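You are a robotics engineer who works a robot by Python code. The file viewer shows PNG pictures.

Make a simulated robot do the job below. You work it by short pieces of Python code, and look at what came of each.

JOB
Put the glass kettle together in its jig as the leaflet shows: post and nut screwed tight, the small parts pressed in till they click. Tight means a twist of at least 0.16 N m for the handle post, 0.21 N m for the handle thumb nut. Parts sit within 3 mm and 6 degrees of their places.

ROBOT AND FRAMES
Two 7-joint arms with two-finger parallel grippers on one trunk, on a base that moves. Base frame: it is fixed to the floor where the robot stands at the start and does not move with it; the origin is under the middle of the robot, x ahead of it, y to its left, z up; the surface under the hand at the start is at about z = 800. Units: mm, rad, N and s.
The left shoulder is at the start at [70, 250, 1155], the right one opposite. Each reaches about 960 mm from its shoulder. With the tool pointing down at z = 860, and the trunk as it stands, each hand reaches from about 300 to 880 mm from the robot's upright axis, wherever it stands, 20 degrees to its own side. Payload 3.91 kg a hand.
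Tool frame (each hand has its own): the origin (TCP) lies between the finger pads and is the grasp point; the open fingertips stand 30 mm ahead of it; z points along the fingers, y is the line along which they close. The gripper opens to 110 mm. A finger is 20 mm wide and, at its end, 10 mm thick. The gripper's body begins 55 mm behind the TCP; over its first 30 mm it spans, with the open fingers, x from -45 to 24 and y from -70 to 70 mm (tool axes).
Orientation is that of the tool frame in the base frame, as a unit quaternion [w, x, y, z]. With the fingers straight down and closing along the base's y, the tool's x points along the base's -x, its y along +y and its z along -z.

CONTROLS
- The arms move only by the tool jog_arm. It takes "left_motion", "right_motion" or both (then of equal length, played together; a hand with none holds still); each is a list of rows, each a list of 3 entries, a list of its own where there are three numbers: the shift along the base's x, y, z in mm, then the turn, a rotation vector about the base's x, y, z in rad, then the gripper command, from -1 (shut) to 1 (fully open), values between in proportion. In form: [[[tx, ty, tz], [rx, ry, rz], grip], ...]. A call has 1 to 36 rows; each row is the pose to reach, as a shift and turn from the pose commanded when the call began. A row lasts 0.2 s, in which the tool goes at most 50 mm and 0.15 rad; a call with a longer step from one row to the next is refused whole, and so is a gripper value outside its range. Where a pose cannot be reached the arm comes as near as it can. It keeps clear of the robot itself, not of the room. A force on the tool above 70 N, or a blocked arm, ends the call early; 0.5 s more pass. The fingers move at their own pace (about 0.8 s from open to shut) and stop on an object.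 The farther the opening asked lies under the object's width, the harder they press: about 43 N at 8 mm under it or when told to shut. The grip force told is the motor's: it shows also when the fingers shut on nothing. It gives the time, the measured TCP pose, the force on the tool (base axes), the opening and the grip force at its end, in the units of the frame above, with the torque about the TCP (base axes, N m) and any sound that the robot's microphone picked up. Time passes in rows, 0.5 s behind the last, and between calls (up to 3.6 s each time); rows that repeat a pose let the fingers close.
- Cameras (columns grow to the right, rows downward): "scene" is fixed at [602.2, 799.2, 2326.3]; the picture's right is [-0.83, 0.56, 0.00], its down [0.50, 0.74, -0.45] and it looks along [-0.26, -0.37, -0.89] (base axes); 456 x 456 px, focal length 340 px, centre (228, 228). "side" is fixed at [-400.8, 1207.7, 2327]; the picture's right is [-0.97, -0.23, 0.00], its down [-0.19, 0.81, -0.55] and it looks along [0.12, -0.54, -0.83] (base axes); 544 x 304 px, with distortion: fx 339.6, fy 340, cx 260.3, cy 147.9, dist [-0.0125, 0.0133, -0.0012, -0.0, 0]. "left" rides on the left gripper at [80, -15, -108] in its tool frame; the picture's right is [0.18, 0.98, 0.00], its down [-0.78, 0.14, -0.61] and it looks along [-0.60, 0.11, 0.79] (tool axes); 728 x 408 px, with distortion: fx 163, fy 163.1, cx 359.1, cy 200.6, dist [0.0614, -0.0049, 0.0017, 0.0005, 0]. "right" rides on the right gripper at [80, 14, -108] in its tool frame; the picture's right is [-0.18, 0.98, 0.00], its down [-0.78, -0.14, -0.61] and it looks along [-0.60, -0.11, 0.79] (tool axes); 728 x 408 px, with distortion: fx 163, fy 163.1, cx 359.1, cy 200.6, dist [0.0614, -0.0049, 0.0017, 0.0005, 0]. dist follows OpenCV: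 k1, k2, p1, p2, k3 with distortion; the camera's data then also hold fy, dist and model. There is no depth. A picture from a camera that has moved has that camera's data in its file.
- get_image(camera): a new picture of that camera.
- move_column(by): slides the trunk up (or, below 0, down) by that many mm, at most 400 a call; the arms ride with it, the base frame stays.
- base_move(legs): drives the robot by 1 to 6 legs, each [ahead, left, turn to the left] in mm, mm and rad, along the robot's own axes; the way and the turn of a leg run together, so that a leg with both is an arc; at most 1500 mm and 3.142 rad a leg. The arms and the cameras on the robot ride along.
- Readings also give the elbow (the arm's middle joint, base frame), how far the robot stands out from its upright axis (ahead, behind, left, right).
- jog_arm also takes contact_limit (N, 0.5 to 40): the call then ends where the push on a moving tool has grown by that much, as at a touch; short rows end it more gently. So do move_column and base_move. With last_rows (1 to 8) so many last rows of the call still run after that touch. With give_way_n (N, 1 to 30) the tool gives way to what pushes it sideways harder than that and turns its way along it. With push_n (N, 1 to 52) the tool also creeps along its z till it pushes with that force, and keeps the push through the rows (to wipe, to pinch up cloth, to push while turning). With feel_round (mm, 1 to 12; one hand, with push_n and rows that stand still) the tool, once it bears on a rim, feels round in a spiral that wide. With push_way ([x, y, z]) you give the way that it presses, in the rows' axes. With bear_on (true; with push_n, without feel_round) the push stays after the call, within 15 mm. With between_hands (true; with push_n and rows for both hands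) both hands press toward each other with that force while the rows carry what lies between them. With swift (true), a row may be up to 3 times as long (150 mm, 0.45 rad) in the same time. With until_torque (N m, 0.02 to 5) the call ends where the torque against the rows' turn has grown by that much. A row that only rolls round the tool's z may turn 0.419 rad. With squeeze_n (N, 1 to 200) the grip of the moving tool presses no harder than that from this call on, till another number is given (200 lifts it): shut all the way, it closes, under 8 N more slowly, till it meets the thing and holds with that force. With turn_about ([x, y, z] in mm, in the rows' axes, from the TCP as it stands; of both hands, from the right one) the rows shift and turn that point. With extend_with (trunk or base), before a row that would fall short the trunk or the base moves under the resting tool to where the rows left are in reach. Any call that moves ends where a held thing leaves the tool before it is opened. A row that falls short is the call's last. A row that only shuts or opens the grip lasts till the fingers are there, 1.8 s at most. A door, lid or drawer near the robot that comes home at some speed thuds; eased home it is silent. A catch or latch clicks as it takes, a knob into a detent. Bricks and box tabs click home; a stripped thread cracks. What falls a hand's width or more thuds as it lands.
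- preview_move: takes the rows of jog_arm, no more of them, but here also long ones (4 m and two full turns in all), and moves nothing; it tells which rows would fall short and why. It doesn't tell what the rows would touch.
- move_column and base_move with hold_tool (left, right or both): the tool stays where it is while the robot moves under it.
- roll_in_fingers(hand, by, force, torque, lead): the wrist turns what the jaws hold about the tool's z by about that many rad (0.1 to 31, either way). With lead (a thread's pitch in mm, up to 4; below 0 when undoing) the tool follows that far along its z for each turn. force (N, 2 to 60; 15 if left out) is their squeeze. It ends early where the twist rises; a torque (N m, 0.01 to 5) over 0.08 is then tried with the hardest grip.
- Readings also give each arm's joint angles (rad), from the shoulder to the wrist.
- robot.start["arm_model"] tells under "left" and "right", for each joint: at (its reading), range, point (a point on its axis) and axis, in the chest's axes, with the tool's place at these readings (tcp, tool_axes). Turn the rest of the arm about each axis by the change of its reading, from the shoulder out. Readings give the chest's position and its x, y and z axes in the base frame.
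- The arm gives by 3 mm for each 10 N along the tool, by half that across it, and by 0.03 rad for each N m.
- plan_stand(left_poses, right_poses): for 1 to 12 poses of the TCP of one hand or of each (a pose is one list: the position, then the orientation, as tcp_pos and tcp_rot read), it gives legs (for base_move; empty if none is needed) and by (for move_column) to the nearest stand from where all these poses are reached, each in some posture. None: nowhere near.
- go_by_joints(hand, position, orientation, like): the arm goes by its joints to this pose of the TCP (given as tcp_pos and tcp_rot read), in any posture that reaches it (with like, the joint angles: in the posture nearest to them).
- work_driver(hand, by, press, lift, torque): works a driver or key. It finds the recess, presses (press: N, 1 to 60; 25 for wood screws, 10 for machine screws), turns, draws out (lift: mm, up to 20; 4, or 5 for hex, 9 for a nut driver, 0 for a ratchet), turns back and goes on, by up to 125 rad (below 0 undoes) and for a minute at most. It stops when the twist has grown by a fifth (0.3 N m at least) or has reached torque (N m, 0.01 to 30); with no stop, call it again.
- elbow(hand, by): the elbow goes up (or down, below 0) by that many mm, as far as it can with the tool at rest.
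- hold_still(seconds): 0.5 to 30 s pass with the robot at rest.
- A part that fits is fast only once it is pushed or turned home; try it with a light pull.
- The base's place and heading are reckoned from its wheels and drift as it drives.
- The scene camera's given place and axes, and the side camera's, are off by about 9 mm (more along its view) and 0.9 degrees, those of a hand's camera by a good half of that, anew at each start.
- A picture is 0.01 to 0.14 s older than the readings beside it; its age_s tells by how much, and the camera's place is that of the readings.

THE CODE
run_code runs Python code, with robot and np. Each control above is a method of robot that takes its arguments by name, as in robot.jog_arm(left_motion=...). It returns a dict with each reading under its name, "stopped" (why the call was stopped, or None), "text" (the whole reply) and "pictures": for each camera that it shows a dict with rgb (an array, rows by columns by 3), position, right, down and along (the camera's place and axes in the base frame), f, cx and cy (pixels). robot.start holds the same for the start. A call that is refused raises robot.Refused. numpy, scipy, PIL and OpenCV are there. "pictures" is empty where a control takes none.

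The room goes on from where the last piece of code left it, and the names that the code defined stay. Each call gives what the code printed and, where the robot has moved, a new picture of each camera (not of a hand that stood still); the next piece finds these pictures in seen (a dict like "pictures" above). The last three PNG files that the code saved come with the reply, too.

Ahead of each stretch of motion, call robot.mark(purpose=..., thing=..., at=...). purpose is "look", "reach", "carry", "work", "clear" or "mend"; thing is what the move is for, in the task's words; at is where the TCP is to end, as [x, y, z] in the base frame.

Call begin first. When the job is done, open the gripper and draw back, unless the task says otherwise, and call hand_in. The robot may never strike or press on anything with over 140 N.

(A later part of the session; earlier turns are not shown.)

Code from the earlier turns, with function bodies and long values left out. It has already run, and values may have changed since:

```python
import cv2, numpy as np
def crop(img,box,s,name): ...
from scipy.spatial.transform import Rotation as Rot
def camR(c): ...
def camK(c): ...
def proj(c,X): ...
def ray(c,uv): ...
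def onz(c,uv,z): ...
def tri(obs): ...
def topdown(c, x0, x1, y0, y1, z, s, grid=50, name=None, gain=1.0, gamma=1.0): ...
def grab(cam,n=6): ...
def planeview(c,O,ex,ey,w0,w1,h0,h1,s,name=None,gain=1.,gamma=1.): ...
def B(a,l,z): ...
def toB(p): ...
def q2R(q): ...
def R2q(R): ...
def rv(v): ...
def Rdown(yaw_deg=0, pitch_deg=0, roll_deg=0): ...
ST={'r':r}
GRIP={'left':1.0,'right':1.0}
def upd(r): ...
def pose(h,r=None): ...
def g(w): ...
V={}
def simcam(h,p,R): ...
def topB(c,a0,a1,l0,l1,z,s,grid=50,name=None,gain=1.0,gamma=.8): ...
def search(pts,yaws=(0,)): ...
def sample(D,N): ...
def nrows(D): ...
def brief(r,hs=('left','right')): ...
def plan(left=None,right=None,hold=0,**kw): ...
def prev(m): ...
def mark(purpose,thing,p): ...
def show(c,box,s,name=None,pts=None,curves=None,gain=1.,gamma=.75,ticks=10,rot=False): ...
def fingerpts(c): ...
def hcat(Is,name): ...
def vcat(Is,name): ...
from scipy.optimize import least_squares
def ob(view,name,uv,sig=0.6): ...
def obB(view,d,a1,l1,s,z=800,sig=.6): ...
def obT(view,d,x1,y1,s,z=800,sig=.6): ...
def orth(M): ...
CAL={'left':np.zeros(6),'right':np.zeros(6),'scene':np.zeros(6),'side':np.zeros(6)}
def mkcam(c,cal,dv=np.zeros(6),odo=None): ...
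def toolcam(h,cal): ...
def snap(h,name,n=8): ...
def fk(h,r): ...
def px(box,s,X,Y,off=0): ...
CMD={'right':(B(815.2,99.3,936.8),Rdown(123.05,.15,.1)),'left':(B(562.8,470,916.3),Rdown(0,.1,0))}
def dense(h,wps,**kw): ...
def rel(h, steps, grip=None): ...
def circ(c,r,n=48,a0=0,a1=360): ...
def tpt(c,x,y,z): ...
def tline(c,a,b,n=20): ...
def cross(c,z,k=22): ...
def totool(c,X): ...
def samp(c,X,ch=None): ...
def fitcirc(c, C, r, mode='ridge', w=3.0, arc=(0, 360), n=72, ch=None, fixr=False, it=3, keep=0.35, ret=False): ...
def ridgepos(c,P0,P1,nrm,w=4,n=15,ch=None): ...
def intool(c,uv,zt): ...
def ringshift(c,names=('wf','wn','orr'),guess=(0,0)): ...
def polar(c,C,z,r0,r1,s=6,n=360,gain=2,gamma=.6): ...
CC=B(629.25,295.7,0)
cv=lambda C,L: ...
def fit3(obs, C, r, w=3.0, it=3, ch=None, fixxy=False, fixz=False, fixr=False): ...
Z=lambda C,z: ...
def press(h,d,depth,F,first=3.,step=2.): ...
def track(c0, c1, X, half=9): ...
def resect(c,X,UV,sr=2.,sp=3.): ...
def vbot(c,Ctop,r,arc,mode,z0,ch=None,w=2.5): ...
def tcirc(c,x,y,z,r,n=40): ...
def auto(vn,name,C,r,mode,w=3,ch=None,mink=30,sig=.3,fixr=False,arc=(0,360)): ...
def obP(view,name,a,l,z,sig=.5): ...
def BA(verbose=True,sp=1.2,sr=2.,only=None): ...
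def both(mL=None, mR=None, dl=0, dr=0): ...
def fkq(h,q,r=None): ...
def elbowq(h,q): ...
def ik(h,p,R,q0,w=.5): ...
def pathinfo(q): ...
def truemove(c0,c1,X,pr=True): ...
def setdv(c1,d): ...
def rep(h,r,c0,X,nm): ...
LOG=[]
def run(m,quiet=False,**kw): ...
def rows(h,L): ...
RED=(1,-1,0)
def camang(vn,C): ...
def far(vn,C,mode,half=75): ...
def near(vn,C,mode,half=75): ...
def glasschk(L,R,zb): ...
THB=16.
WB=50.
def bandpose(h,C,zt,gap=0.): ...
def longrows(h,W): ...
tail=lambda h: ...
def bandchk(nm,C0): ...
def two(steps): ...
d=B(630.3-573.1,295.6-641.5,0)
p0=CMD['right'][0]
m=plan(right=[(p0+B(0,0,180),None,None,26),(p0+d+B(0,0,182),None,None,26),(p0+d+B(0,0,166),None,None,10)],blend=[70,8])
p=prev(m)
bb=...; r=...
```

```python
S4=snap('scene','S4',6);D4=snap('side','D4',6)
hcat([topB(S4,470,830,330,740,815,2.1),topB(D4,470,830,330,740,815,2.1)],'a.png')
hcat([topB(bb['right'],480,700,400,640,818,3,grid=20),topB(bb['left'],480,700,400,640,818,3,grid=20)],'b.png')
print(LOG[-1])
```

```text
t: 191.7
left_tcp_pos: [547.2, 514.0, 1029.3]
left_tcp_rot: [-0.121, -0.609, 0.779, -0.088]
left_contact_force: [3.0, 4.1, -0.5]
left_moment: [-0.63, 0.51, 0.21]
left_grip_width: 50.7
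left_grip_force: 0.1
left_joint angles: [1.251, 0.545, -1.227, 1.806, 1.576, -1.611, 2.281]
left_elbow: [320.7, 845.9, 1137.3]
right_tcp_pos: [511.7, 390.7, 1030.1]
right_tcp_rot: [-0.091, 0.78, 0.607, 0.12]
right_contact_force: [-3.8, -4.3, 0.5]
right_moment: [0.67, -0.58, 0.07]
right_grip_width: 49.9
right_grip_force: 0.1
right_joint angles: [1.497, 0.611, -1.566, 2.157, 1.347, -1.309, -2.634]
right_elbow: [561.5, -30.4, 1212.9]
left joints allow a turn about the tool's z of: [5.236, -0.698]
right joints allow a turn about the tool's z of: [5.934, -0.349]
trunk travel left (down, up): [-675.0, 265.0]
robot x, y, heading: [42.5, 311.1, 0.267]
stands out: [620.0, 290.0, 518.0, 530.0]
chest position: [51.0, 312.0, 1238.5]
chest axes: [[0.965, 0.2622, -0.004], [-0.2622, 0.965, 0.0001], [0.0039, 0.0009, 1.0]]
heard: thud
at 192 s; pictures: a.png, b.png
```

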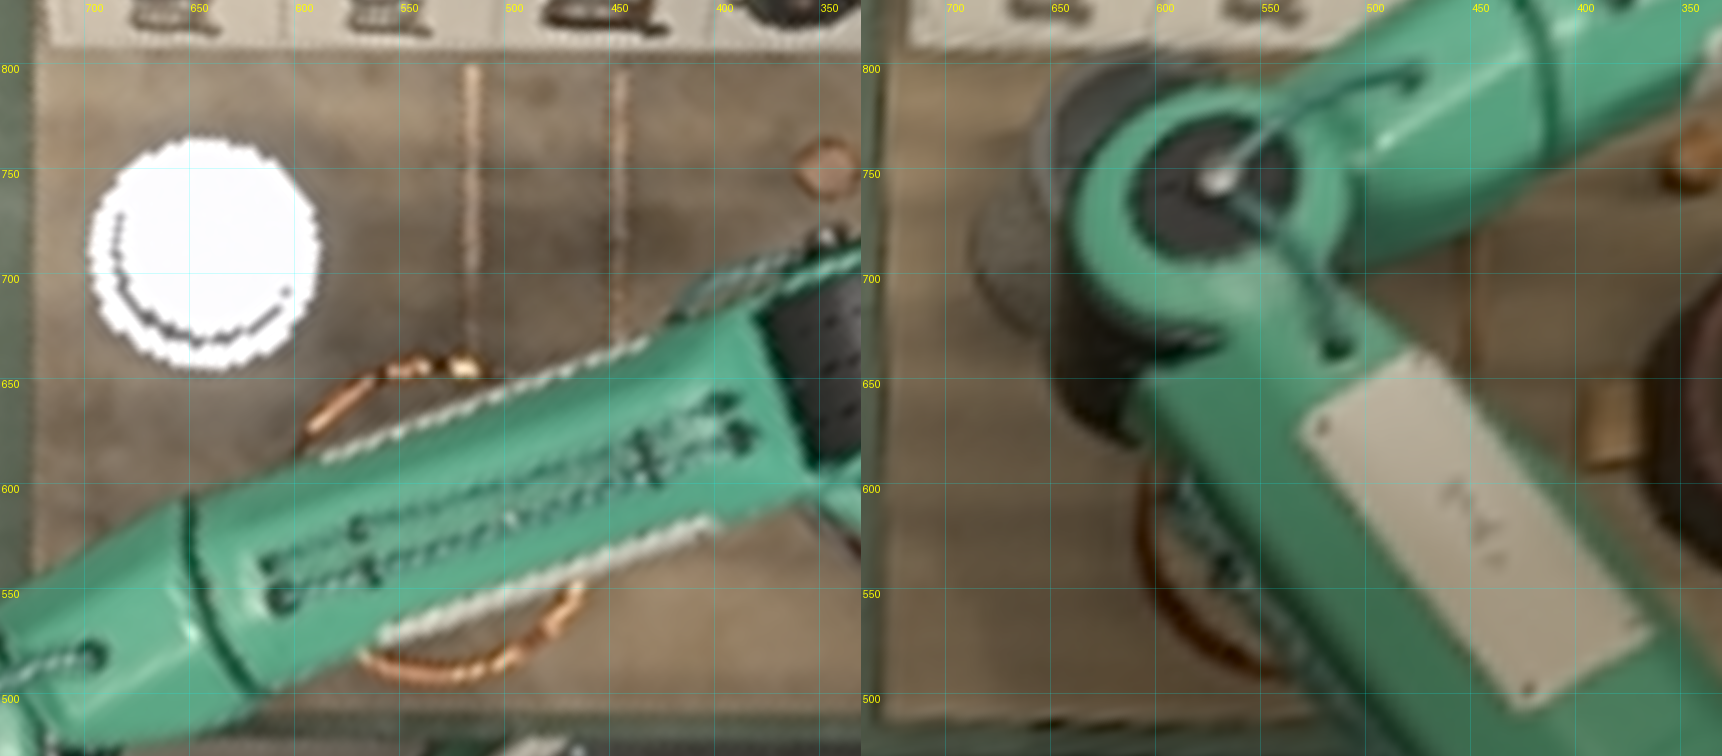

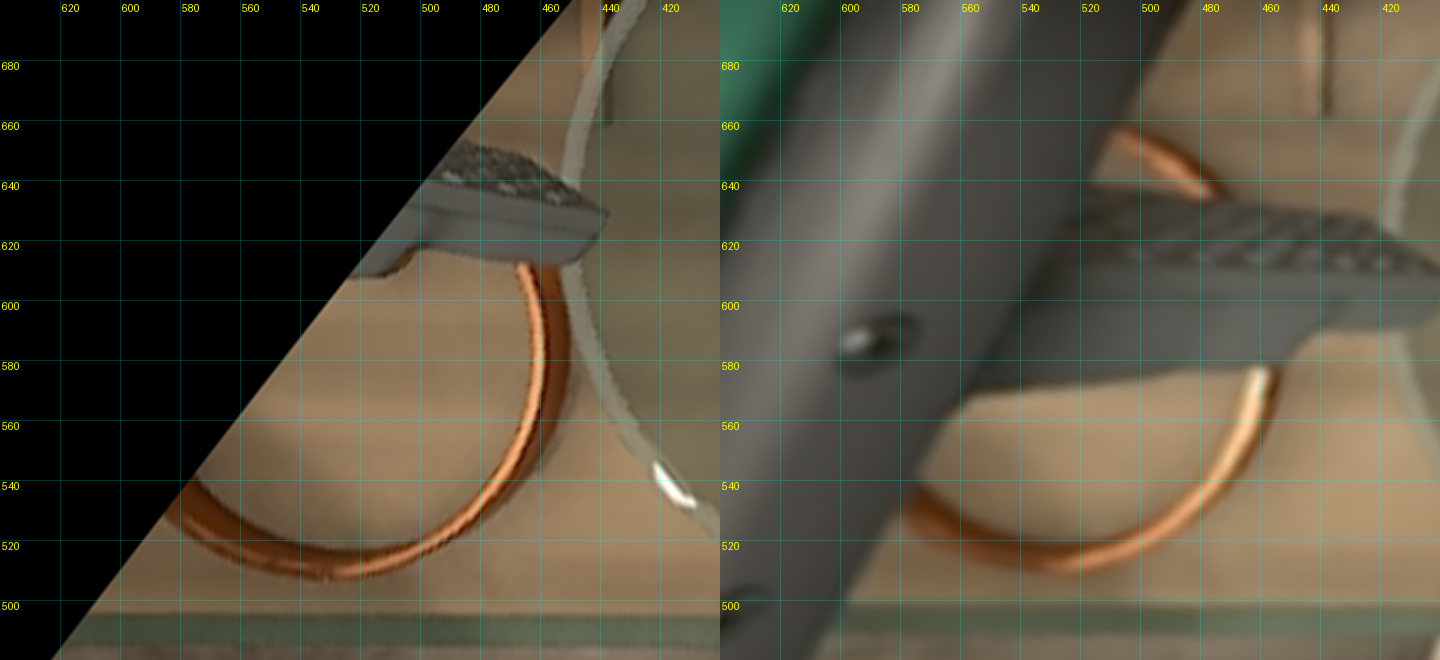

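```python
uL=B(.5,.866,0)
mark("mend","copper band",pose('right')[0]-25*uL)
m={'left_motion':[[(uL*s).tolist(),[0,0,0],GRIP['left']] for s in(12,25,30)],'right_motion':[[(-uL*s).tolist(),[0,0,0],GRIP['right']] for s in(12,25,30)]}
r=run(m)
for h in CMD:CMD[h]=pose(h)
IC=B(715,637,0)
hcat([show(V['L43'],(30,0,320,220),3,ticks=20,curves=cv(IC,[(52,900),(42,900),(43,806)])),show(V['L34'],(450,130,728,300),3,ticks=20,curves=cv(IC,[(52,900),(42,900),(43,806)]))],'a.png')
```

```text
left B [ 678.2  374.2 1028.8] ypr [ 59.93 -16.09   0.25] F [-0.7 -0.3  1.2] M [-0.01  0.   -0.03] w 50.7 0.0 q [1.255, 0.586, -1.22, 1.785, 1.573, -1.627, 2.215] elb [ 527.  738. 1139.]
right B [ 583.5  215.4 1030.1] ypr [-119.96  -15.97   -0.13] F [-0.3  0.2 -0.4] M [ 0.    0.   -0.01] w 49.9 0.1 q [1.499, 0.672, -1.566, 2.211, 1.368, -1.326, -2.641] elb [ 519. -199. 1214.]
t: 193.5 | left joints allow a turn about the tool's z of: [5.061, -0.698] | right joints allow a turn about the tool's z of: [5.934, -0.349] | stopped: None | chest z 1238.5
at 193 s; pictures: scene, right, left, side, a.png
```

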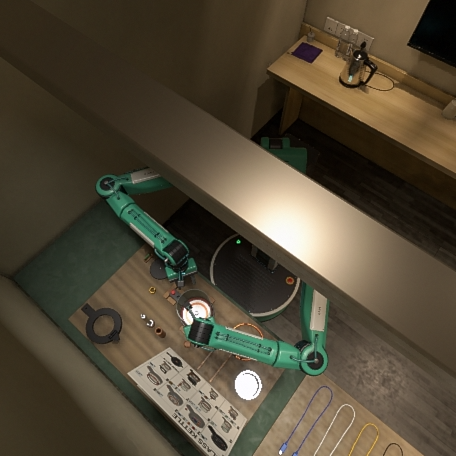

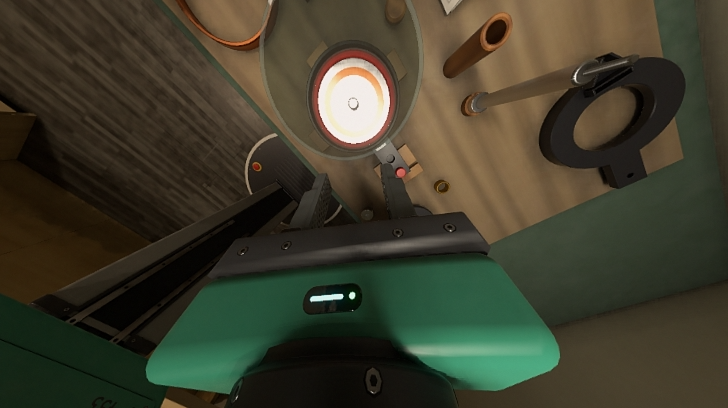

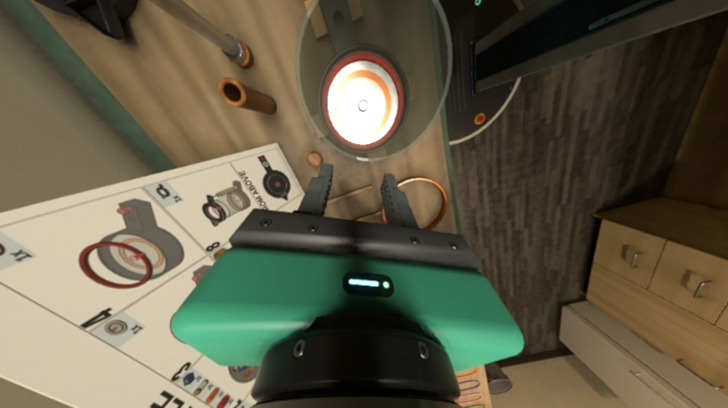

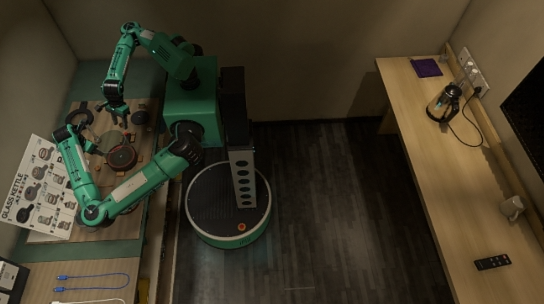

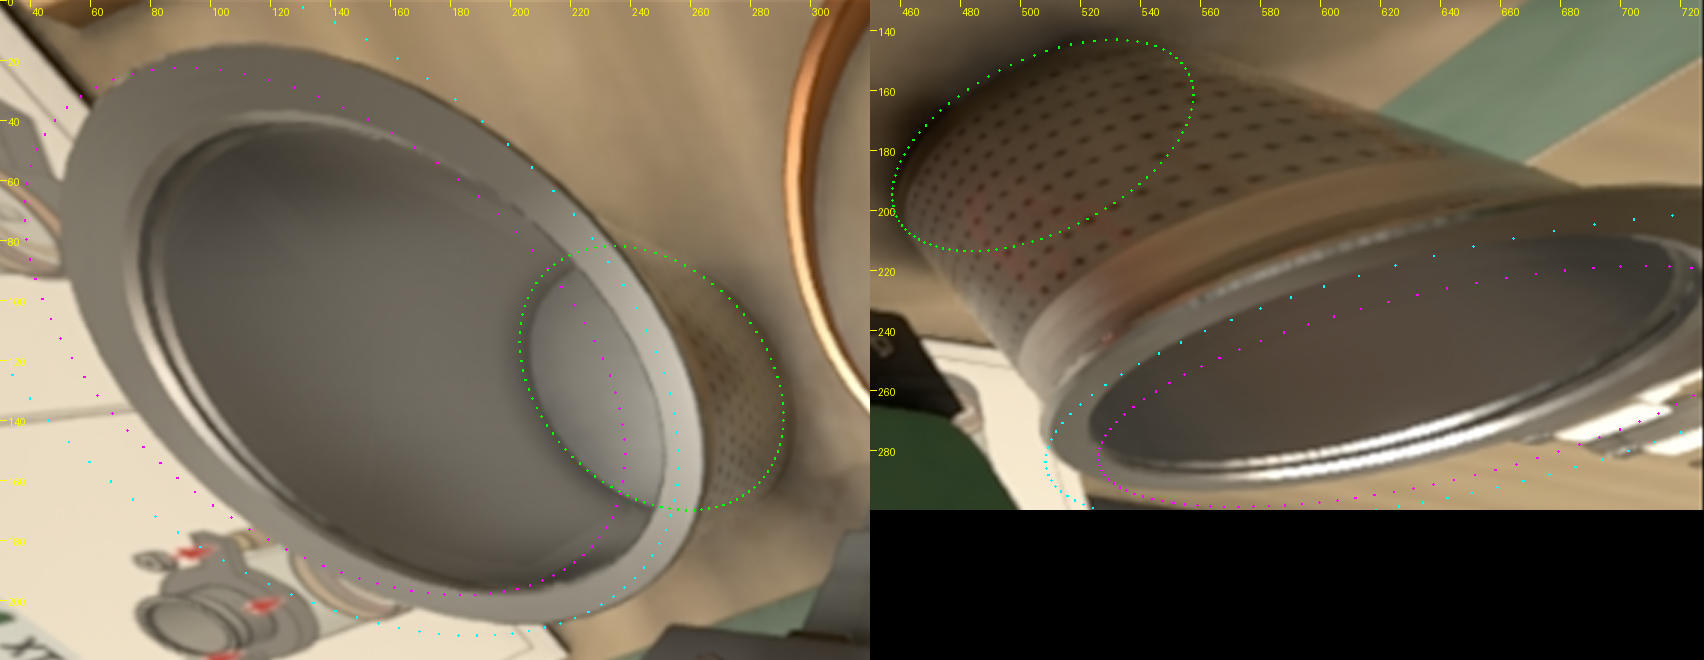

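```python
import inspect
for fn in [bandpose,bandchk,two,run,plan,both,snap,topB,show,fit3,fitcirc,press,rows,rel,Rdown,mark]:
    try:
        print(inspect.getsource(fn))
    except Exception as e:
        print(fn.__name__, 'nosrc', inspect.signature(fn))
print(list(V.keys()))
```

```text
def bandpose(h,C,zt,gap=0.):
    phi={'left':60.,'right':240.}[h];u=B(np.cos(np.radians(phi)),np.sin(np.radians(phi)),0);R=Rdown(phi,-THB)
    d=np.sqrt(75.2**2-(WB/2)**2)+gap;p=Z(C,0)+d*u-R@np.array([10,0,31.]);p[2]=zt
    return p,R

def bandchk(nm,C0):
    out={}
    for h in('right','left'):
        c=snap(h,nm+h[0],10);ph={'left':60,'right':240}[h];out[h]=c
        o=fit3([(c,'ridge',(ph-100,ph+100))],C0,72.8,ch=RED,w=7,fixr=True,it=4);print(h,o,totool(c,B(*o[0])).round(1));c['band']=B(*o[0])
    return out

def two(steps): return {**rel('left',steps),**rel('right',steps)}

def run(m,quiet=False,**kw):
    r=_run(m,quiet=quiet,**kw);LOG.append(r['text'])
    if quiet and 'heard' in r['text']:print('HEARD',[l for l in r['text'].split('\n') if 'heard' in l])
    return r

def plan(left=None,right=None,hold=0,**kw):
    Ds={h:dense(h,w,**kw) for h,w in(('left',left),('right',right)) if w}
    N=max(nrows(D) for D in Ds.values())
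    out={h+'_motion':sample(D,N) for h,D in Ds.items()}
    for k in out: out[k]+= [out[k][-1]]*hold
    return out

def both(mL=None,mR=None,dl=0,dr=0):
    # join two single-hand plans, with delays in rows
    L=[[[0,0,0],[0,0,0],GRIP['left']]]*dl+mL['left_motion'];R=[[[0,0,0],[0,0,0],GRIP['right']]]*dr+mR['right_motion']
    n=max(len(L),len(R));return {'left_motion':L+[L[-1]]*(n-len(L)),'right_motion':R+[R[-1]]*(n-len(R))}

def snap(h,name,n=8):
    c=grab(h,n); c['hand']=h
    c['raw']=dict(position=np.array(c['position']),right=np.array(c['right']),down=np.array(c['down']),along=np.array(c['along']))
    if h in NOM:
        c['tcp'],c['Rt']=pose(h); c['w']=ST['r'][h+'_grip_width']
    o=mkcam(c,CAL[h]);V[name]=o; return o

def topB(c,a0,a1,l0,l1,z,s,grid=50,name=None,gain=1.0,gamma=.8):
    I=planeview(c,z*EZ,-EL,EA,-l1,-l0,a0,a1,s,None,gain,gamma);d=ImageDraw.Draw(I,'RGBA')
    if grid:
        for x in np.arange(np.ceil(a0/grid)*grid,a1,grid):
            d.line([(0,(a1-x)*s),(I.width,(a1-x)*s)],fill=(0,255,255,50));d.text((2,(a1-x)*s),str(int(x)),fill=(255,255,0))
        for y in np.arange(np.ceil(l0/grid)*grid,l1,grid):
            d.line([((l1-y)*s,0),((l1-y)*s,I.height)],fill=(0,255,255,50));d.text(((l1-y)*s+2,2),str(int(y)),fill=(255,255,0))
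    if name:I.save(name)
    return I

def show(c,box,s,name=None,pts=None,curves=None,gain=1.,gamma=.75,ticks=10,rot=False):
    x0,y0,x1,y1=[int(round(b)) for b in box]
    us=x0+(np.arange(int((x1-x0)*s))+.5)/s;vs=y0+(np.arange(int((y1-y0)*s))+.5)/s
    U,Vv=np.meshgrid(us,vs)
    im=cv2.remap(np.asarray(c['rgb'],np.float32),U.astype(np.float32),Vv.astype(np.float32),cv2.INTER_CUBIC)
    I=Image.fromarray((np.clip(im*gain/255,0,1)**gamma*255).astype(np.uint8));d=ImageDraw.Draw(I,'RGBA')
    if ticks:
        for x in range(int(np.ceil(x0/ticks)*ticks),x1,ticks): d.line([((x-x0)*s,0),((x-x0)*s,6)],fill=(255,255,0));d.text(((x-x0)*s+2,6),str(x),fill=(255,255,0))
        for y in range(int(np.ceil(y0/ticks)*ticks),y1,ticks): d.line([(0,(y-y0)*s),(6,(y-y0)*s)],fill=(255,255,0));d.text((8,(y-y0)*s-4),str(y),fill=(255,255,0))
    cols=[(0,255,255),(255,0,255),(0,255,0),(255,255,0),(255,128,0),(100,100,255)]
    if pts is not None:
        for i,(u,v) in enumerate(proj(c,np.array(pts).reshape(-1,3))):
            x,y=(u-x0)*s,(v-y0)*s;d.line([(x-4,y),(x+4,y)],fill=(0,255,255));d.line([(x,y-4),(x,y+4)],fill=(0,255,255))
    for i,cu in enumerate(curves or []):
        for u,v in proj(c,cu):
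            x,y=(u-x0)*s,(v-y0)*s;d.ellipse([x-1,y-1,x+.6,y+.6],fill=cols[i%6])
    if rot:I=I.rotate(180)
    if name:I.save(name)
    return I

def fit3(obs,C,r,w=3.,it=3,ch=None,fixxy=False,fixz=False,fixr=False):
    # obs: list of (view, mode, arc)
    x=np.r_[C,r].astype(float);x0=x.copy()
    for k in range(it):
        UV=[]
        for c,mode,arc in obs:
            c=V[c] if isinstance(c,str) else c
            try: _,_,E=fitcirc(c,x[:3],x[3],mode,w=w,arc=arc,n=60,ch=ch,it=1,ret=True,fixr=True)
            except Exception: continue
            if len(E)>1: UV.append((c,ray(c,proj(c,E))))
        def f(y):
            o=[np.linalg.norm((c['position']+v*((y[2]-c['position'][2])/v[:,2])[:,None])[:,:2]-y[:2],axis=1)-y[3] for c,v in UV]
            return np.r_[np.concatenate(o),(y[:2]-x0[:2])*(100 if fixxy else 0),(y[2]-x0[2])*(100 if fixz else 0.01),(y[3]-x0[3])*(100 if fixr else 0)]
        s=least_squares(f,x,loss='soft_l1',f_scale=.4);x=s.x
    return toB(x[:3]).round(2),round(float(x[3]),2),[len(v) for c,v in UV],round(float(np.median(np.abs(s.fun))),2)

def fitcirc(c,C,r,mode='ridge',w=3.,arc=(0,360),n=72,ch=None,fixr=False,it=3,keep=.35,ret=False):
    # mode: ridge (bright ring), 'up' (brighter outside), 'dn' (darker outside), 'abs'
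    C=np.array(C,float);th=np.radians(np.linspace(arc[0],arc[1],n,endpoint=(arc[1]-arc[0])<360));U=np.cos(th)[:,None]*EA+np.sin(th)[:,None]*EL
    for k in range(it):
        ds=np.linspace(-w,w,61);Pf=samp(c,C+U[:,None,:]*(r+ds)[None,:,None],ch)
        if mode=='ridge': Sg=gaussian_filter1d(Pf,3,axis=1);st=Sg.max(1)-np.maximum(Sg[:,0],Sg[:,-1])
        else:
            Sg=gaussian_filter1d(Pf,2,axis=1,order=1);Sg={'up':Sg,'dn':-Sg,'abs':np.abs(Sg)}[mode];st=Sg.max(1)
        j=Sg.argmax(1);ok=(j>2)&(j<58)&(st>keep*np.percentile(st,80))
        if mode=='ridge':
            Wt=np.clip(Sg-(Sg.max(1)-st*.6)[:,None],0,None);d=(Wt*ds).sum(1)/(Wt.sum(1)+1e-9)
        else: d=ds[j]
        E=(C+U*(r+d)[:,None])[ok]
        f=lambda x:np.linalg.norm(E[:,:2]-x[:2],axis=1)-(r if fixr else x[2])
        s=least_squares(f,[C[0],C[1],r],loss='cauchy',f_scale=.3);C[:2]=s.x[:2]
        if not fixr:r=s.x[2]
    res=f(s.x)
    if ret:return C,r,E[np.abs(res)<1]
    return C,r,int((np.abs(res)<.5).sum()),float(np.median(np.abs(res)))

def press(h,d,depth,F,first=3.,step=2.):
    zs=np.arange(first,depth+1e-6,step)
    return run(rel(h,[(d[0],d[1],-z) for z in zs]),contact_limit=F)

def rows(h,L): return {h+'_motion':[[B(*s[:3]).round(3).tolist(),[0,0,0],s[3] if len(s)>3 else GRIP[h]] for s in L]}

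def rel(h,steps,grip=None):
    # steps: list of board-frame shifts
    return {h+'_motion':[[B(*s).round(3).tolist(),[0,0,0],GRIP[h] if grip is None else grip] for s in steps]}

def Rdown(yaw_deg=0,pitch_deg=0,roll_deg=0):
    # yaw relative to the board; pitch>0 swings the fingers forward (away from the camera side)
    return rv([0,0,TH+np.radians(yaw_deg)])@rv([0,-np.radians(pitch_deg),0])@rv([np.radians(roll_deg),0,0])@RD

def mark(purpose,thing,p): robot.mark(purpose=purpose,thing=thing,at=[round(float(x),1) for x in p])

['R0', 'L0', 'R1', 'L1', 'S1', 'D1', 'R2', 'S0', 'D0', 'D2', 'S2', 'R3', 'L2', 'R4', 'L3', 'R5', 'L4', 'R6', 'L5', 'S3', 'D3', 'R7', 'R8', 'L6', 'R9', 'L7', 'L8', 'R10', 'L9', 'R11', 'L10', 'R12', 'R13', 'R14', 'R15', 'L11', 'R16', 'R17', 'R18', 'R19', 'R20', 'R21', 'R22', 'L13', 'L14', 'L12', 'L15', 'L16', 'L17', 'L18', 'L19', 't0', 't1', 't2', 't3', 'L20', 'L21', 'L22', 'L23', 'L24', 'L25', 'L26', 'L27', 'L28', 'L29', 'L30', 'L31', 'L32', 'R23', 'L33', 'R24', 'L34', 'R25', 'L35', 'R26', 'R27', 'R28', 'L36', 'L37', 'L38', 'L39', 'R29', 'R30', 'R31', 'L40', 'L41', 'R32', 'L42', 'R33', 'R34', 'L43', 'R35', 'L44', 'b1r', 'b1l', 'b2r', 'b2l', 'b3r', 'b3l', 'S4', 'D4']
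at 193 s; pictures: none, as the robot has not moved
```

```python
cl=snap('left','L45',10);cr=snap('right','R36',10)
print(pose('left')[0].round(1),toB(pose('left')[0]).round(1),toB(pose('right')[0]).round(1))
print([k for k in CAL])
I=vcat([show(cl,(0,0,728,408),1.5,ticks=50),show(cr,(0,0,728,408),1.5,ticks=50)]);I.save('a.png')
sc=snap('scene','S5',12);sd=snap('side','D5',12)
I=hcat([topB(sc,450,1000,-120,760,815,0.9),topB(sd,450,1000,-120,760,815,0.9)]);I.save('b.png')
```

```text
[ 552.7  542.6 1028.8] [ 678.2  374.2 1028.8] [ 583.5  215.4 1030.1]
['left', 'right', 'scene', 'side']
Traceback (most recent call last):
  File "code110", line 4, in <module>
    I=vcat([show(cl,(0,0,728,408),1.5,ticks=50),show(cr,(0,0,728,408),1.5,ticks=50)]);I.save('a.png')
TypeError: vcat() missing 1 required positional argument: 'name'
at 193 s; pictures: none, as the robot has not moved
```

```python
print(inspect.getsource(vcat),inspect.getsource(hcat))
vcat([show(cl,(0,0,728,408),1.5,ticks=50),show(cr,(0,0,728,408),1.5,ticks=50)],'a.png')
sc=snap('scene','S5',12);sd=snap('side','D5',12)
hcat([topB(sc,450,1000,-120,760,815,0.9),topB(sd,450,1000,-120,760,815,0.9)],'b.png')
```

```text
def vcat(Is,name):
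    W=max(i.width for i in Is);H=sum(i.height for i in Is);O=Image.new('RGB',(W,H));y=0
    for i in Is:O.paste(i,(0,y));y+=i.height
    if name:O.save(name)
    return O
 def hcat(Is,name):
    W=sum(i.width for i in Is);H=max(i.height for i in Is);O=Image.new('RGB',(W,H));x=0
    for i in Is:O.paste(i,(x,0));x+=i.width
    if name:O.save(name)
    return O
at 193 s; pictures: a.png, b.png
```

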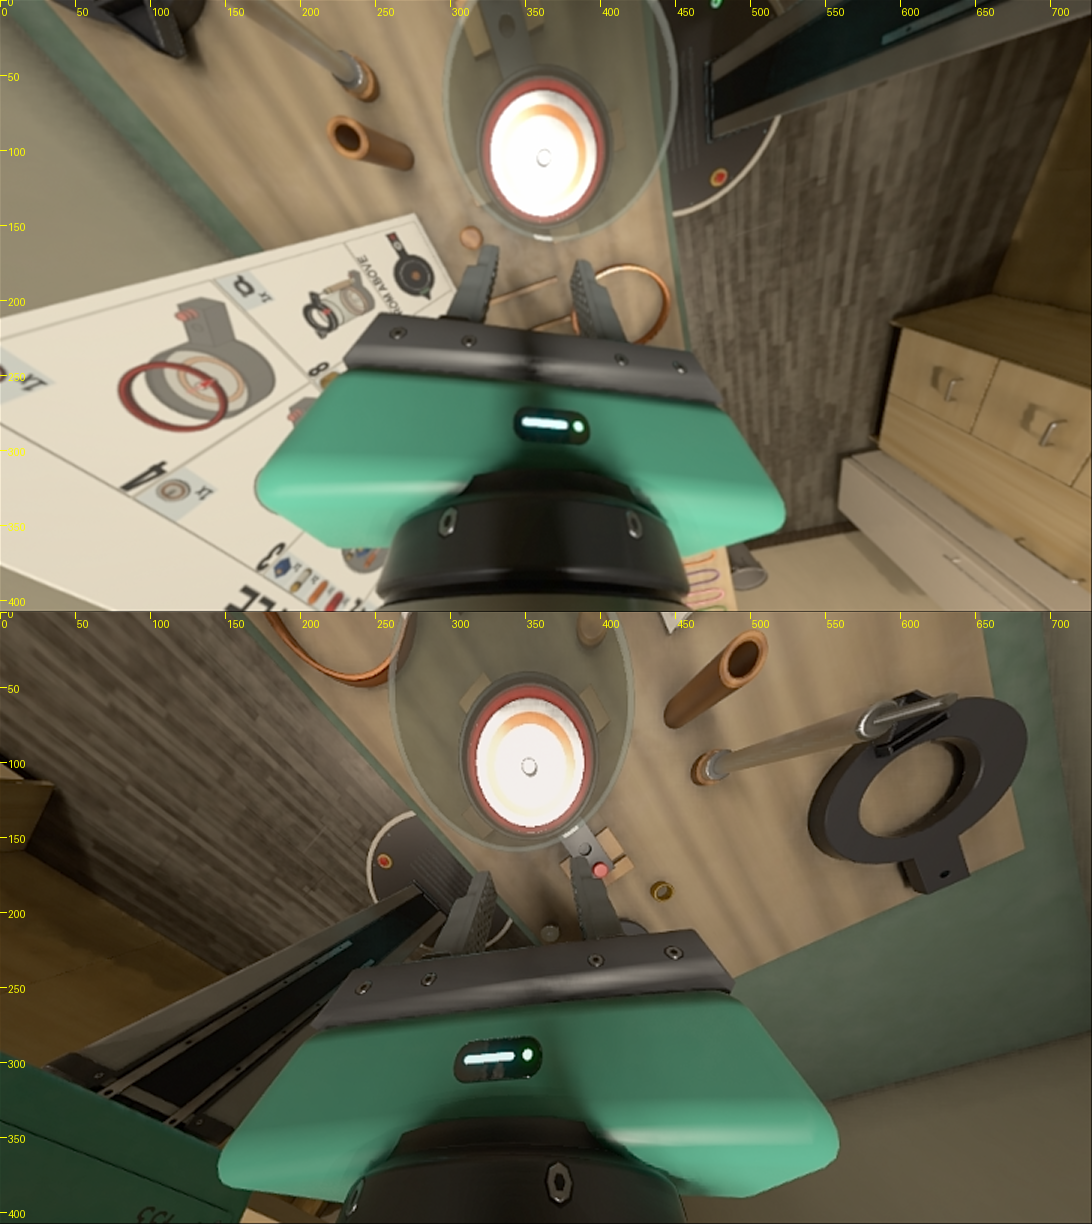

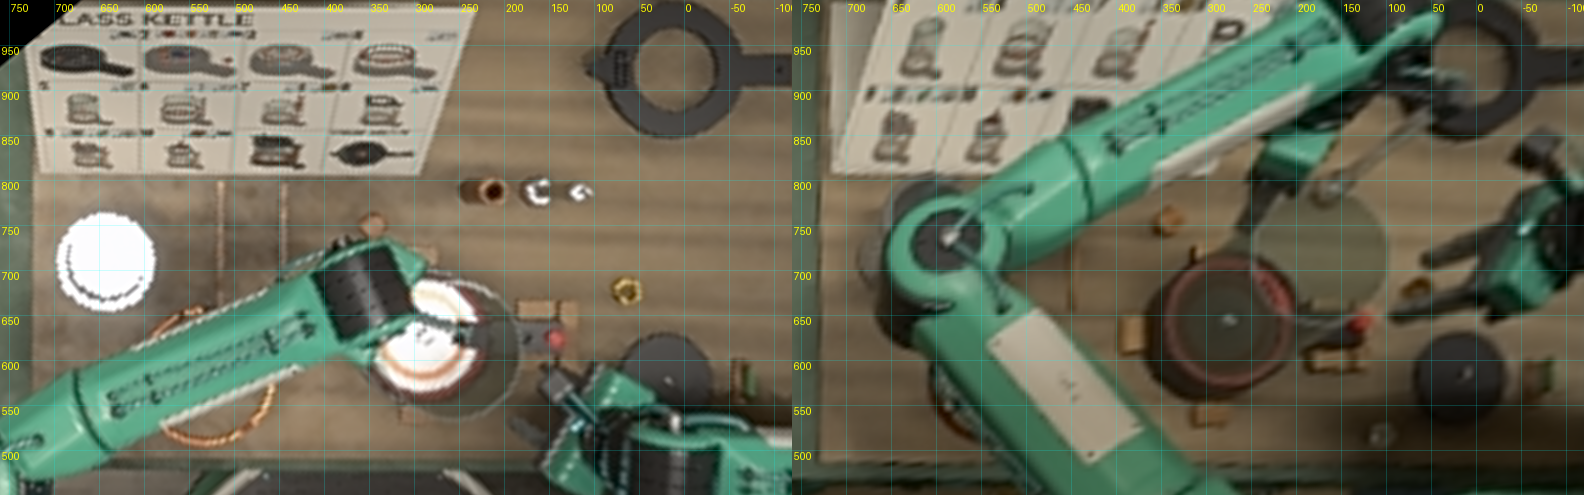

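```python
o=fit3([(cl,'ridge',(150,330)),(cr,'ridge',(200,330))],B(584,530,821.5),73,ch=RED,w=7,fixr=True,fixz=True,it=4);print(o)
Cb=B(*o[0])
I1=show(cl,(310,150,470,250),6,curves=[circ(Cb,73)],pts=[B(622,527,820)])
I2=show(cr,(160,0,290,70),6,curves=[circ(Cb,73)],pts=[B(622,527,820)])
vcat([I1,I2],'a.png')
hcat([show(V['L43'],(0,0,728,408),1.2,ticks=50),show(V['L44'],(0,0,728,408),1.2,ticks=50)],'b.png')
```

```text
(array([584.52, 530.88, 821.5 ]), 73.0, [27, 32], 0.5)
at 193 s; pictures: a.png, b.png
```

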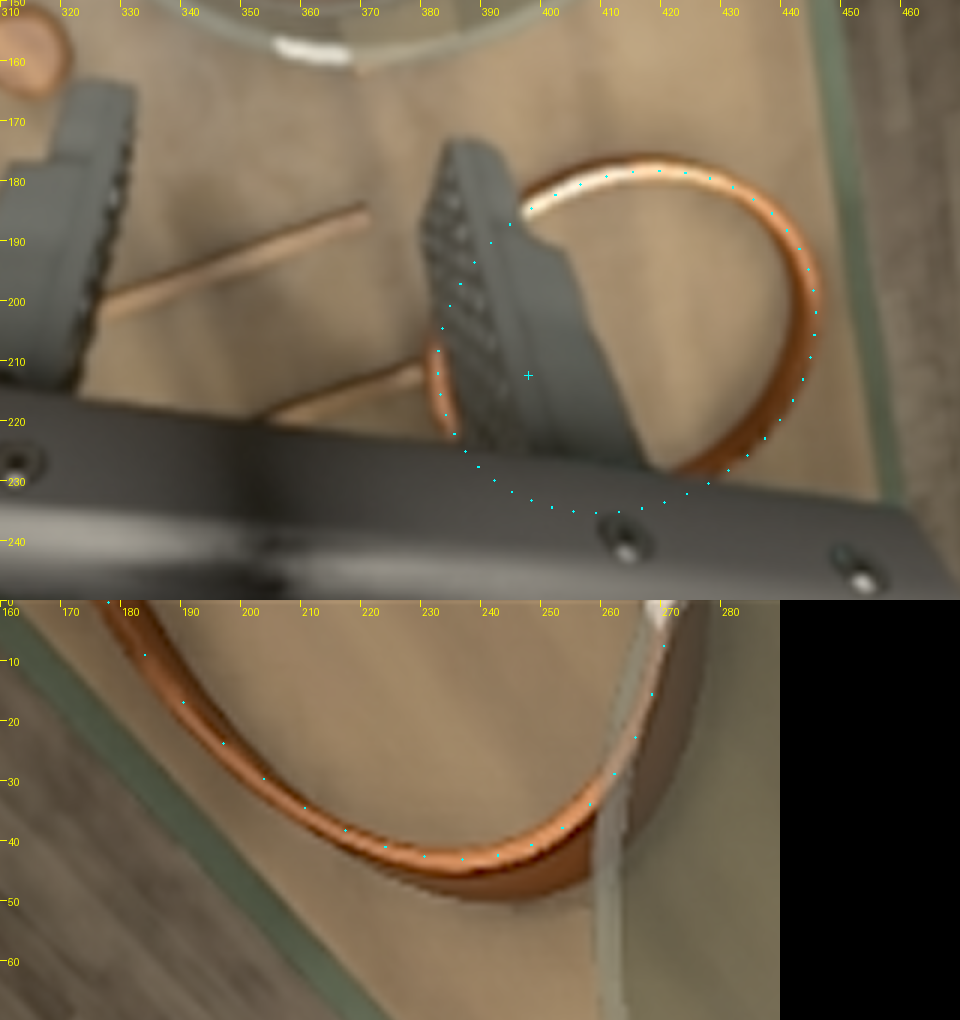

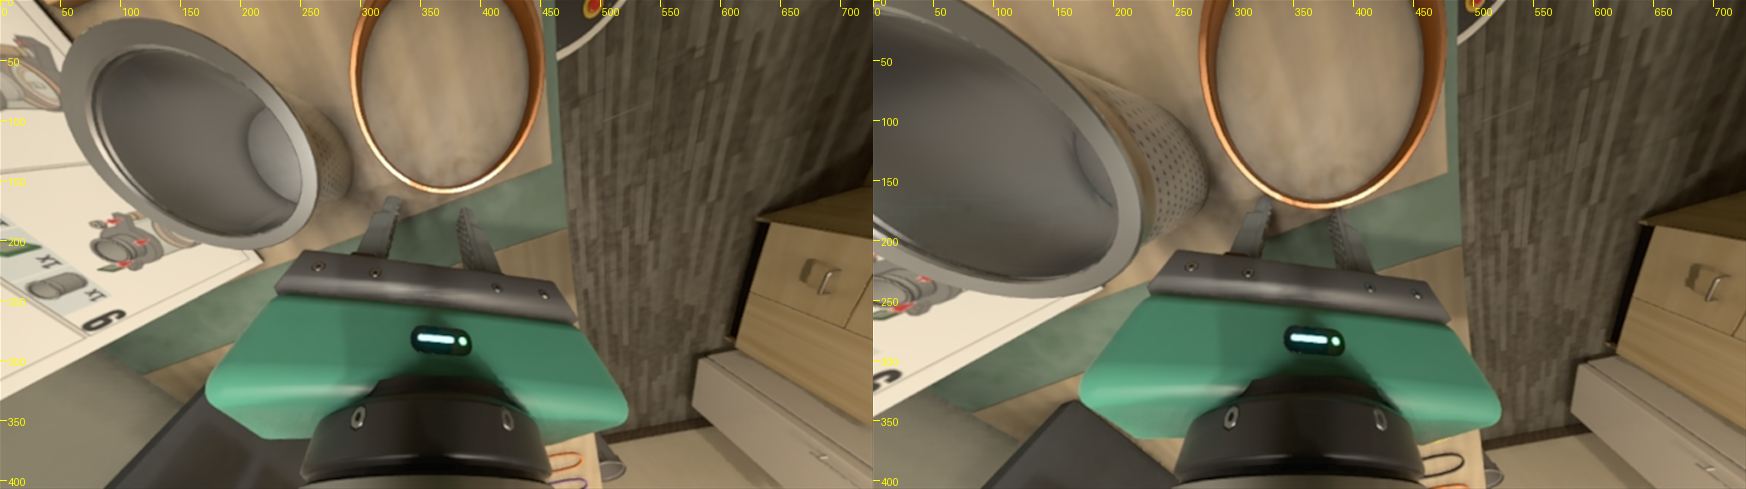

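```python
for k in ['L43','L44','L33','L34','L39']: print(k,toB(V[k]['position']).round(0))
# triangulate flange outer edge using hand-picked points
def fitpts(obs,x0,fixz=False):
    rays=[(V[k]['position'],ray(V[k],np.array(uv,float))) for k,uv in obs]
    def f(y):
        return np.concatenate([np.linalg.norm((p+v*((y[2]-p[2])/v[:,2])[:,None])[:,:2]-y[:2],axis=1)-y[3] for p,v in rays])
    s=least_squares(f,x0);return toB(s.x[:3]).round(1),round(s.x[3],1),np.abs(s.fun).max().round(1)
P43=np.array([(61,75),(75,35),(120,16),(200,38),(270,100),(317,180),(300,235),(250,250),(170,228),(90,150)])/1.2
P44=(np.array([(1000,28),(1060,75),(1110,135),(1141,205),(1120,275),(1050,297),(960,284),(880,245)])-[873,0])/1.2
print(fitpts([('L43',P43),('L44',P44)],np.r_[B(715,637,890),52]))
```

```text
L43 [ 612.  674. 1012.]
L44 [608. 670. 976.]
L33 [651. 468. 999.]
L34 [646. 470. 961.]
L39 [ 518.  492. 1038.]
(array([712.9, 640.8, 893. ]), np.float64(49.4), np.float64(3.8))
at 193 s; pictures: none, as the robot has not moved
```

```python
Ck=B(712.9,640.8,893)
Is=[]
for k in ['L43','L44','L33','L34']:
    uv=proj(V[k],circ(Ck,52));print(k,uv.min(0).round(),uv.max(0).round())
    x0,y0=np.clip(uv.min(0)-25,0,None);x1,y1=uv.max(0)+25
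    x1=min(x1,728);y1=min(y1,408)
    Is.append(show(V[k],(x0,y0,x1,y1),min(2.5,450/(x1-x0)),curves=[circ(Ck,49.4),circ(Ck,40),circ(Z(Ck,806.2),39)],ticks=25))
hcat(Is,'a.png')
```

```text
L43 [46. 11.] [268. 211.]
L44 [-128.  -41.] [231. 251.]
L33 [482. 145.] [667. 249.]
L34 [508. 188.] [779. 294.]
at 193 s; pictures: a.png
```

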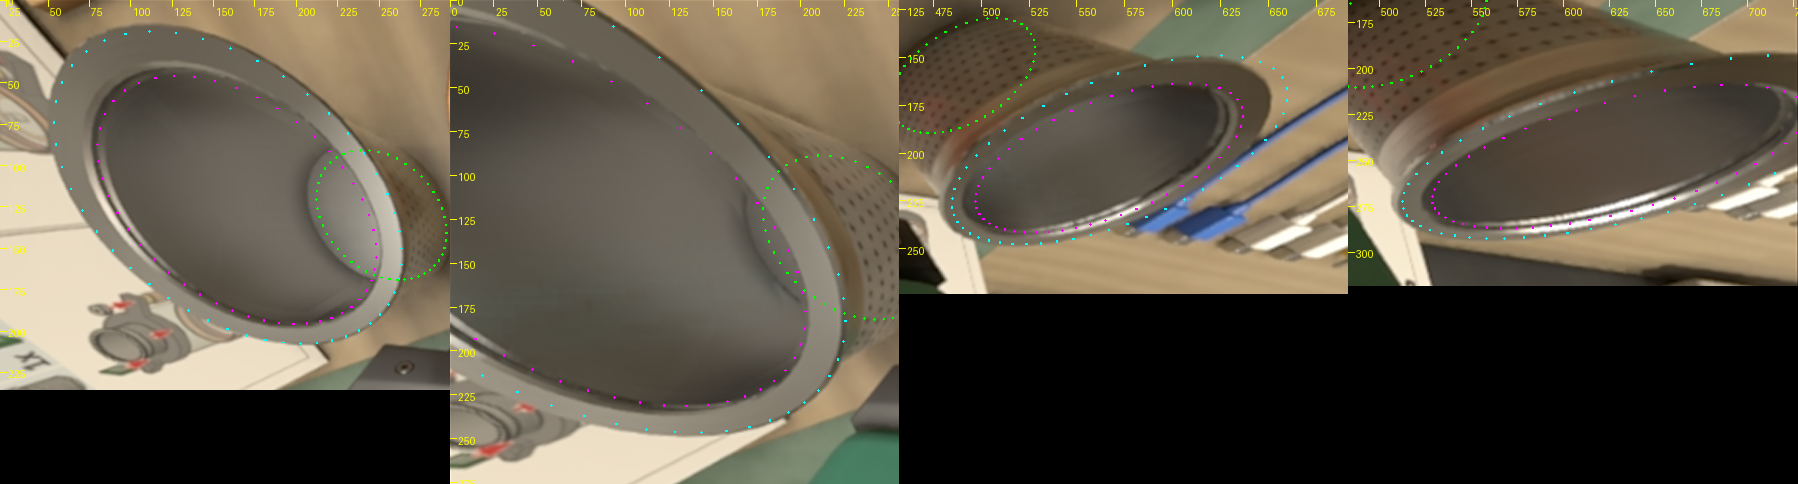

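```python
for t in LOG[-5:]:
    print('\n'.join(l[:200] for l in t.split('\n') if any(k in l for k in('joint','tcp_pos','chest position','t =','time','sim'))));print('---')
print(LOG[-2][:300])
def bandpose(h,C,zt,gap=0.):
    phi=PHI[h];u=B(np.cos(np.radians(phi)),np.sin(np.radians(phi)),0);R=Rdown(phi,-THB)
    d=np.sqrt(75.2**2-(WB/2)**2)+gap;p=Z(C,0)+d*u-R@np.array([10,0,31.]);p[2]=zt
    return p,R
PHI={'left':84.,'right':250.};THB=17;WB=50
for h in('left','right'):
    q=np.array(ST['r'][h+'_joint angles'])
    for C,z in((CC,1030),(Cb,1030),(Cb,900),(Cb,842)):
        p,R=bandpose(h,C,z);q,e=ik(h,p,R,q);print(h,toB(p).round(0),q.round(2),round(e,1))
```

```text
left_tcp_pos: [404.5, 858.7, 844.1]
left_joint angles: [0.96, 1.237, -1.36, 1.696, 1.611, -1.255, 1.438]
right_tcp_pos: [356.9, 682.7, 844.1]
right_joint angles: [1.285, -0.278, -1.881, 1.449, 1.107, -1.117, -2.32]
left joints allow a turn about the tool's z of: [4.363, -1.571]
right joints allow a turn about the tool's z of: [3.316, -0.698]
chest position: [50.2, 314.5, 1239.1]
---
left_tcp_pos: [401.8, 855.2, 846.1]
left_joint angles: [0.96, 1.241, -1.36, 1.716, 1.59, -1.251, 1.464]
right_tcp_pos: [358.0, 685.9, 843.2]
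right_joint angles: [1.283, -0.291, -1.876, 1.422, 1.127, -1.127, -2.339]
left joints allow a turn about the tool's z of: [4.363, -1.396]
right joints allow a turn about the tool's z of: [3.142, -0.698]
chest position: [50.2, 314.6, 1239.1]
---
left_tcp_pos: [402.0, 855.6, 865.0]
left_joint angles: [0.981, 1.26, -1.342, 1.745, 1.602, -1.288, 1.48]
right_tcp_pos: [357.6, 687.9, 863.0]
right_joint angles: [1.309, -0.286, -1.85, 1.447, 1.148, -1.154, -2.339]
left joints allow a turn about the tool's z of: [4.363, -1.396]
right joints allow a turn about the tool's z of: [3.316, -0.698]
chest position: [50.3, 314.5, 1239.1]
---
left_tcp_pos: [547.2, 514.0, 1029.3]
left_joint angles: [1.251, 0.545, -1.227, 1.806, 1.576, -1.611, 2.281]
right_tcp_pos: [511.7, 390.7, 1030.1]
right_joint angles: [1.497, 0.611, -1.566, 2.157, 1.347, -1.309, -2.634]
left joints allow a turn about the tool's z of: [5.236, -0.698]
right joints allow a turn about the tool's z of: [5.934, -0.349]
chest position: [51.0, 312.0, 1238.5]
---
left_tcp_pos: [552.7, 542.6, 1028.8]
left_joint angles: [1.255, 0.586, -1.22, 1.785, 1.573, -1.627, 2.215]
right_tcp_pos: [504.2, 364.2, 1030.1]
right_joint angles: [1.499, 0.672, -1.566, 2.211, 1.368, -1.326, -2.641]
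left joints allow a turn about the tool's z of: [5.061, -0.698]
right joints allow a turn about the tool's z of: [5.934, -0.349]
chest position: [51.0, 312.2, 1238.5]
---
t: 191.7
left_tcp_pos: [547.2, 514.0, 1029.3]
left_tcp_rot: [-0.121, -0.609, 0.779, -0.088]
left_contact_force: [3.0, 4.1, -0.5]
left_moment: [-0.63, 0.51, 0.21]
left_grip_width: 50.7
left_grip_force: 0.1
left_joint angles: [1.251, 0.545, -1.227, 1.806, 1.576, -1.611, 2.281]
left_elbow: [320.7, 845.
left [ 639.  385. 1030.] [ 1.2   0.69 -1.19  2.    1.49 -1.54  2.72] 0.0
left [ 594.  620. 1030.] [ 1.11  1.31 -1.12  2.1   1.71 -1.45  2.22] 0.0
left [594. 620. 900.] [ 0.92  1.26 -1.25  2.01  1.52 -1.21  2.15] 0.0
left [594. 620. 842.] [ 0.84  1.21 -1.29  1.93  1.45 -1.11  2.12] 0.0
right [ 599.  212. 1030.] [ 1.49  0.69 -1.56  2.16  1.43 -1.29 -2.89] 0.0
right [ 554.  447. 1030.] [ 1.5   0.06 -1.57  1.87  1.33 -1.34 -2.54] 0.0
right [554. 447. 900.] [ 1.32  0.06 -1.75  1.79  1.12 -1.19 -2.55] 0.0
right [554. 447. 842.] [ 1.24  0.05 -1.82  1.72  1.04 -1.12 -2.57] 0.0
at 193 s; pictures: none, as the robot has not moved
```

```python
PHI={'left':82.,'right':246.};THB=17;WB=54
from scipy.interpolate import CubicSpline,PchipInterpolator
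def smooth(N): 
    t=np.arange(1,N+1)/N;return t*t*(3-2*t)
def pairrows(N,off,tgt,ez=None):
    # both hands from CMD to tgt; off(s)->(fraction of horizontal way, fraction of vertical way)
    m={}
    for h in('left','right'):
        p0,R0=CMD[h];p1,R1=tgt[h];w=Rot.from_matrix(R1@R0.T).as_rotvec();rs=[]
        for s in (smooth(N) if ez is None else ez):
            fh,fv=off(s);d=(p1-p0)*[fh,fh,fv];rs.append([d.round(3).tolist(),(w*fh).round(5).tolist(),g(WB)])
        m[h+'_motion']=rs
    return m
tgt={h:bandpose(h,Cb,880,6) for h in PHI}
fH=PchipInterpolator([0,.5,.62,.75,1],[0,.8,.95,1,1]);fV=PchipInterpolator([0,.42,.55,.7,1],[0,0,.06,.33,1])
m=pairrows(16,lambda s:(float(fH(s)),float(fV(s))),tgt)
camT={'left':np.array([80,-15,-108.]),'right':np.array([80,14,-108.])}
for a,b in zip(m['left_motion'],m['right_motion']):
    pl=CMD['left'][0]+a[0];Rl=rv(a[1])@CMD['left'][1];pr=CMD['right'][0]+b[0];Rr=rv(b[1])@CMD['right'][1]
    pts=np.array([[x,y,z] for x in(-45,-24,0,24) for y in(-55,0,55) for z in(-55,-85,-125)]+[[x,y,33] for x in(-10,10) for y in(-37,37)]+[[x,y,0] for x in(-10,10) for y in(-45,45)])
    W=pr+pts@Rr.T;rad=np.linalg.norm(W[:,:2]-CC[:2],axis=1)-69;dz=W[:,2]-980
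    print(toB(pl).round(0),toB(pr).round(0),'cam',np.linalg.norm(pl+Rl@camT['left']-pr-Rr@camT['right']).round(0),'glass',np.maximum(rad,dz).min().round(0))
r=prev(m)
```

```text
[ 676.  379. 1029.] [ 583.  220. 1030.] cam 91.0 glass 21.0
[ 672.  394. 1029.] [ 581.  234. 1030.] cam 91.0 glass 16.0
[ 665.  416. 1029.] [ 577.  254. 1030.] cam 92.0 glass 16.0
[ 656.  444. 1029.] [ 573.  279. 1030.] cam 93.0 glass 16.0
[ 646.  475. 1029.] [ 568.  308. 1030.] cam 94.0 glass 16.0
[ 635.  508. 1029.] [ 563.  338. 1030.] cam 95.0 glass 16.0
[ 624.  542. 1029.] [ 558.  368. 1030.] cam 97.0 glass 16.0
[ 614.  575. 1025.] [ 553.  398. 1026.] cam 99.0 glass 28.0
[ 604.  607. 1012.] [ 549.  428. 1013.] cam 101.0 glass 44.0
[599. 621. 985.] [547. 441. 986.] cam 103.0 glass 45.0
[598. 625. 959.] [546. 444. 960.] cam 103.0 glass 23.0
[598. 625. 935.] [546. 444. 935.] cam 103.0 glass 23.0
[598. 625. 913.] [546. 444. 914.] cam 103.0 glass 19.0
[598. 625. 896.] [546. 444. 896.] cam 103.0 glass 19.0
[598. 625. 884.] [546. 444. 884.] cam 103.0 glass 16.0
[598. 625. 880.] [546. 444. 880.] cam 103.0 glass 16.0
16 rows: every row is in reach
at 193 s; pictures: scene, side
```

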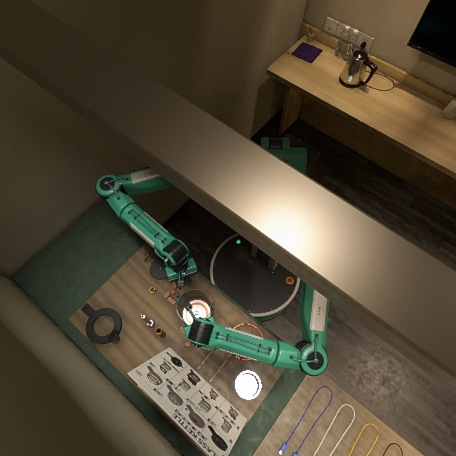

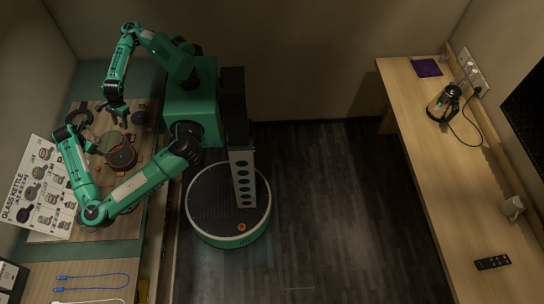

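```python
for k in m:
    for i,dz in enumerate([2,5,7,8,8,7,5,2]): m[k][i][0][2]+=dz
mark('mend','copper band',tgt['left'][0])
r=run(m)
o=bandchk('b4',Cb)
vcat([show(o['left'],(100,0,628,300),1.8,ticks=50,curves=[circ(o['left']['band'],72.8)]),show(o['right'],(100,0,628,300),1.8,ticks=50,curves=[circ(o['right']['band'],72.8)])],'a.png')
```

```text
left B [597.8 623.4 880.8] ypr [ 81.94 -17.04  -0.1 ] F [-0.3 -0.   0.3] M [-0.02 -0.01 -0.03] w 54.2 0.1 q [0.866, 1.23, -1.225, 1.967, 1.492, -1.197, 2.094] elb [ 322.  905. 1146.]
right B [546.9 443.5 882. ] ypr [-1.142e+02 -1.704e+01 -6.000e-02] F [-0.4 -0.2  0.4] M [ 0.01 -0.01  0.  ] w 53.8 0.1 q [1.285, 0.058, -1.775, 1.794, 1.047, -1.19, -2.459] elb [ 577.   32. 1124.]
t: 197.6 | left joints allow a turn about the tool's z of: [5.061, -0.873] | right joints allow a turn about the tool's z of: [4.363, -0.698] | stopped: None | chest z 1240.1
right (array([582.62, 531.51, 822.  ]), 72.8, [45], 0.15) [73.2 -3.4 85.2]
left (array([583.72, 531.19, 821.11]), 72.8, [41], 0.06) [71.7  1.1 84.4]
at 198 s; pictures: scene, right, left, side, a.png
```

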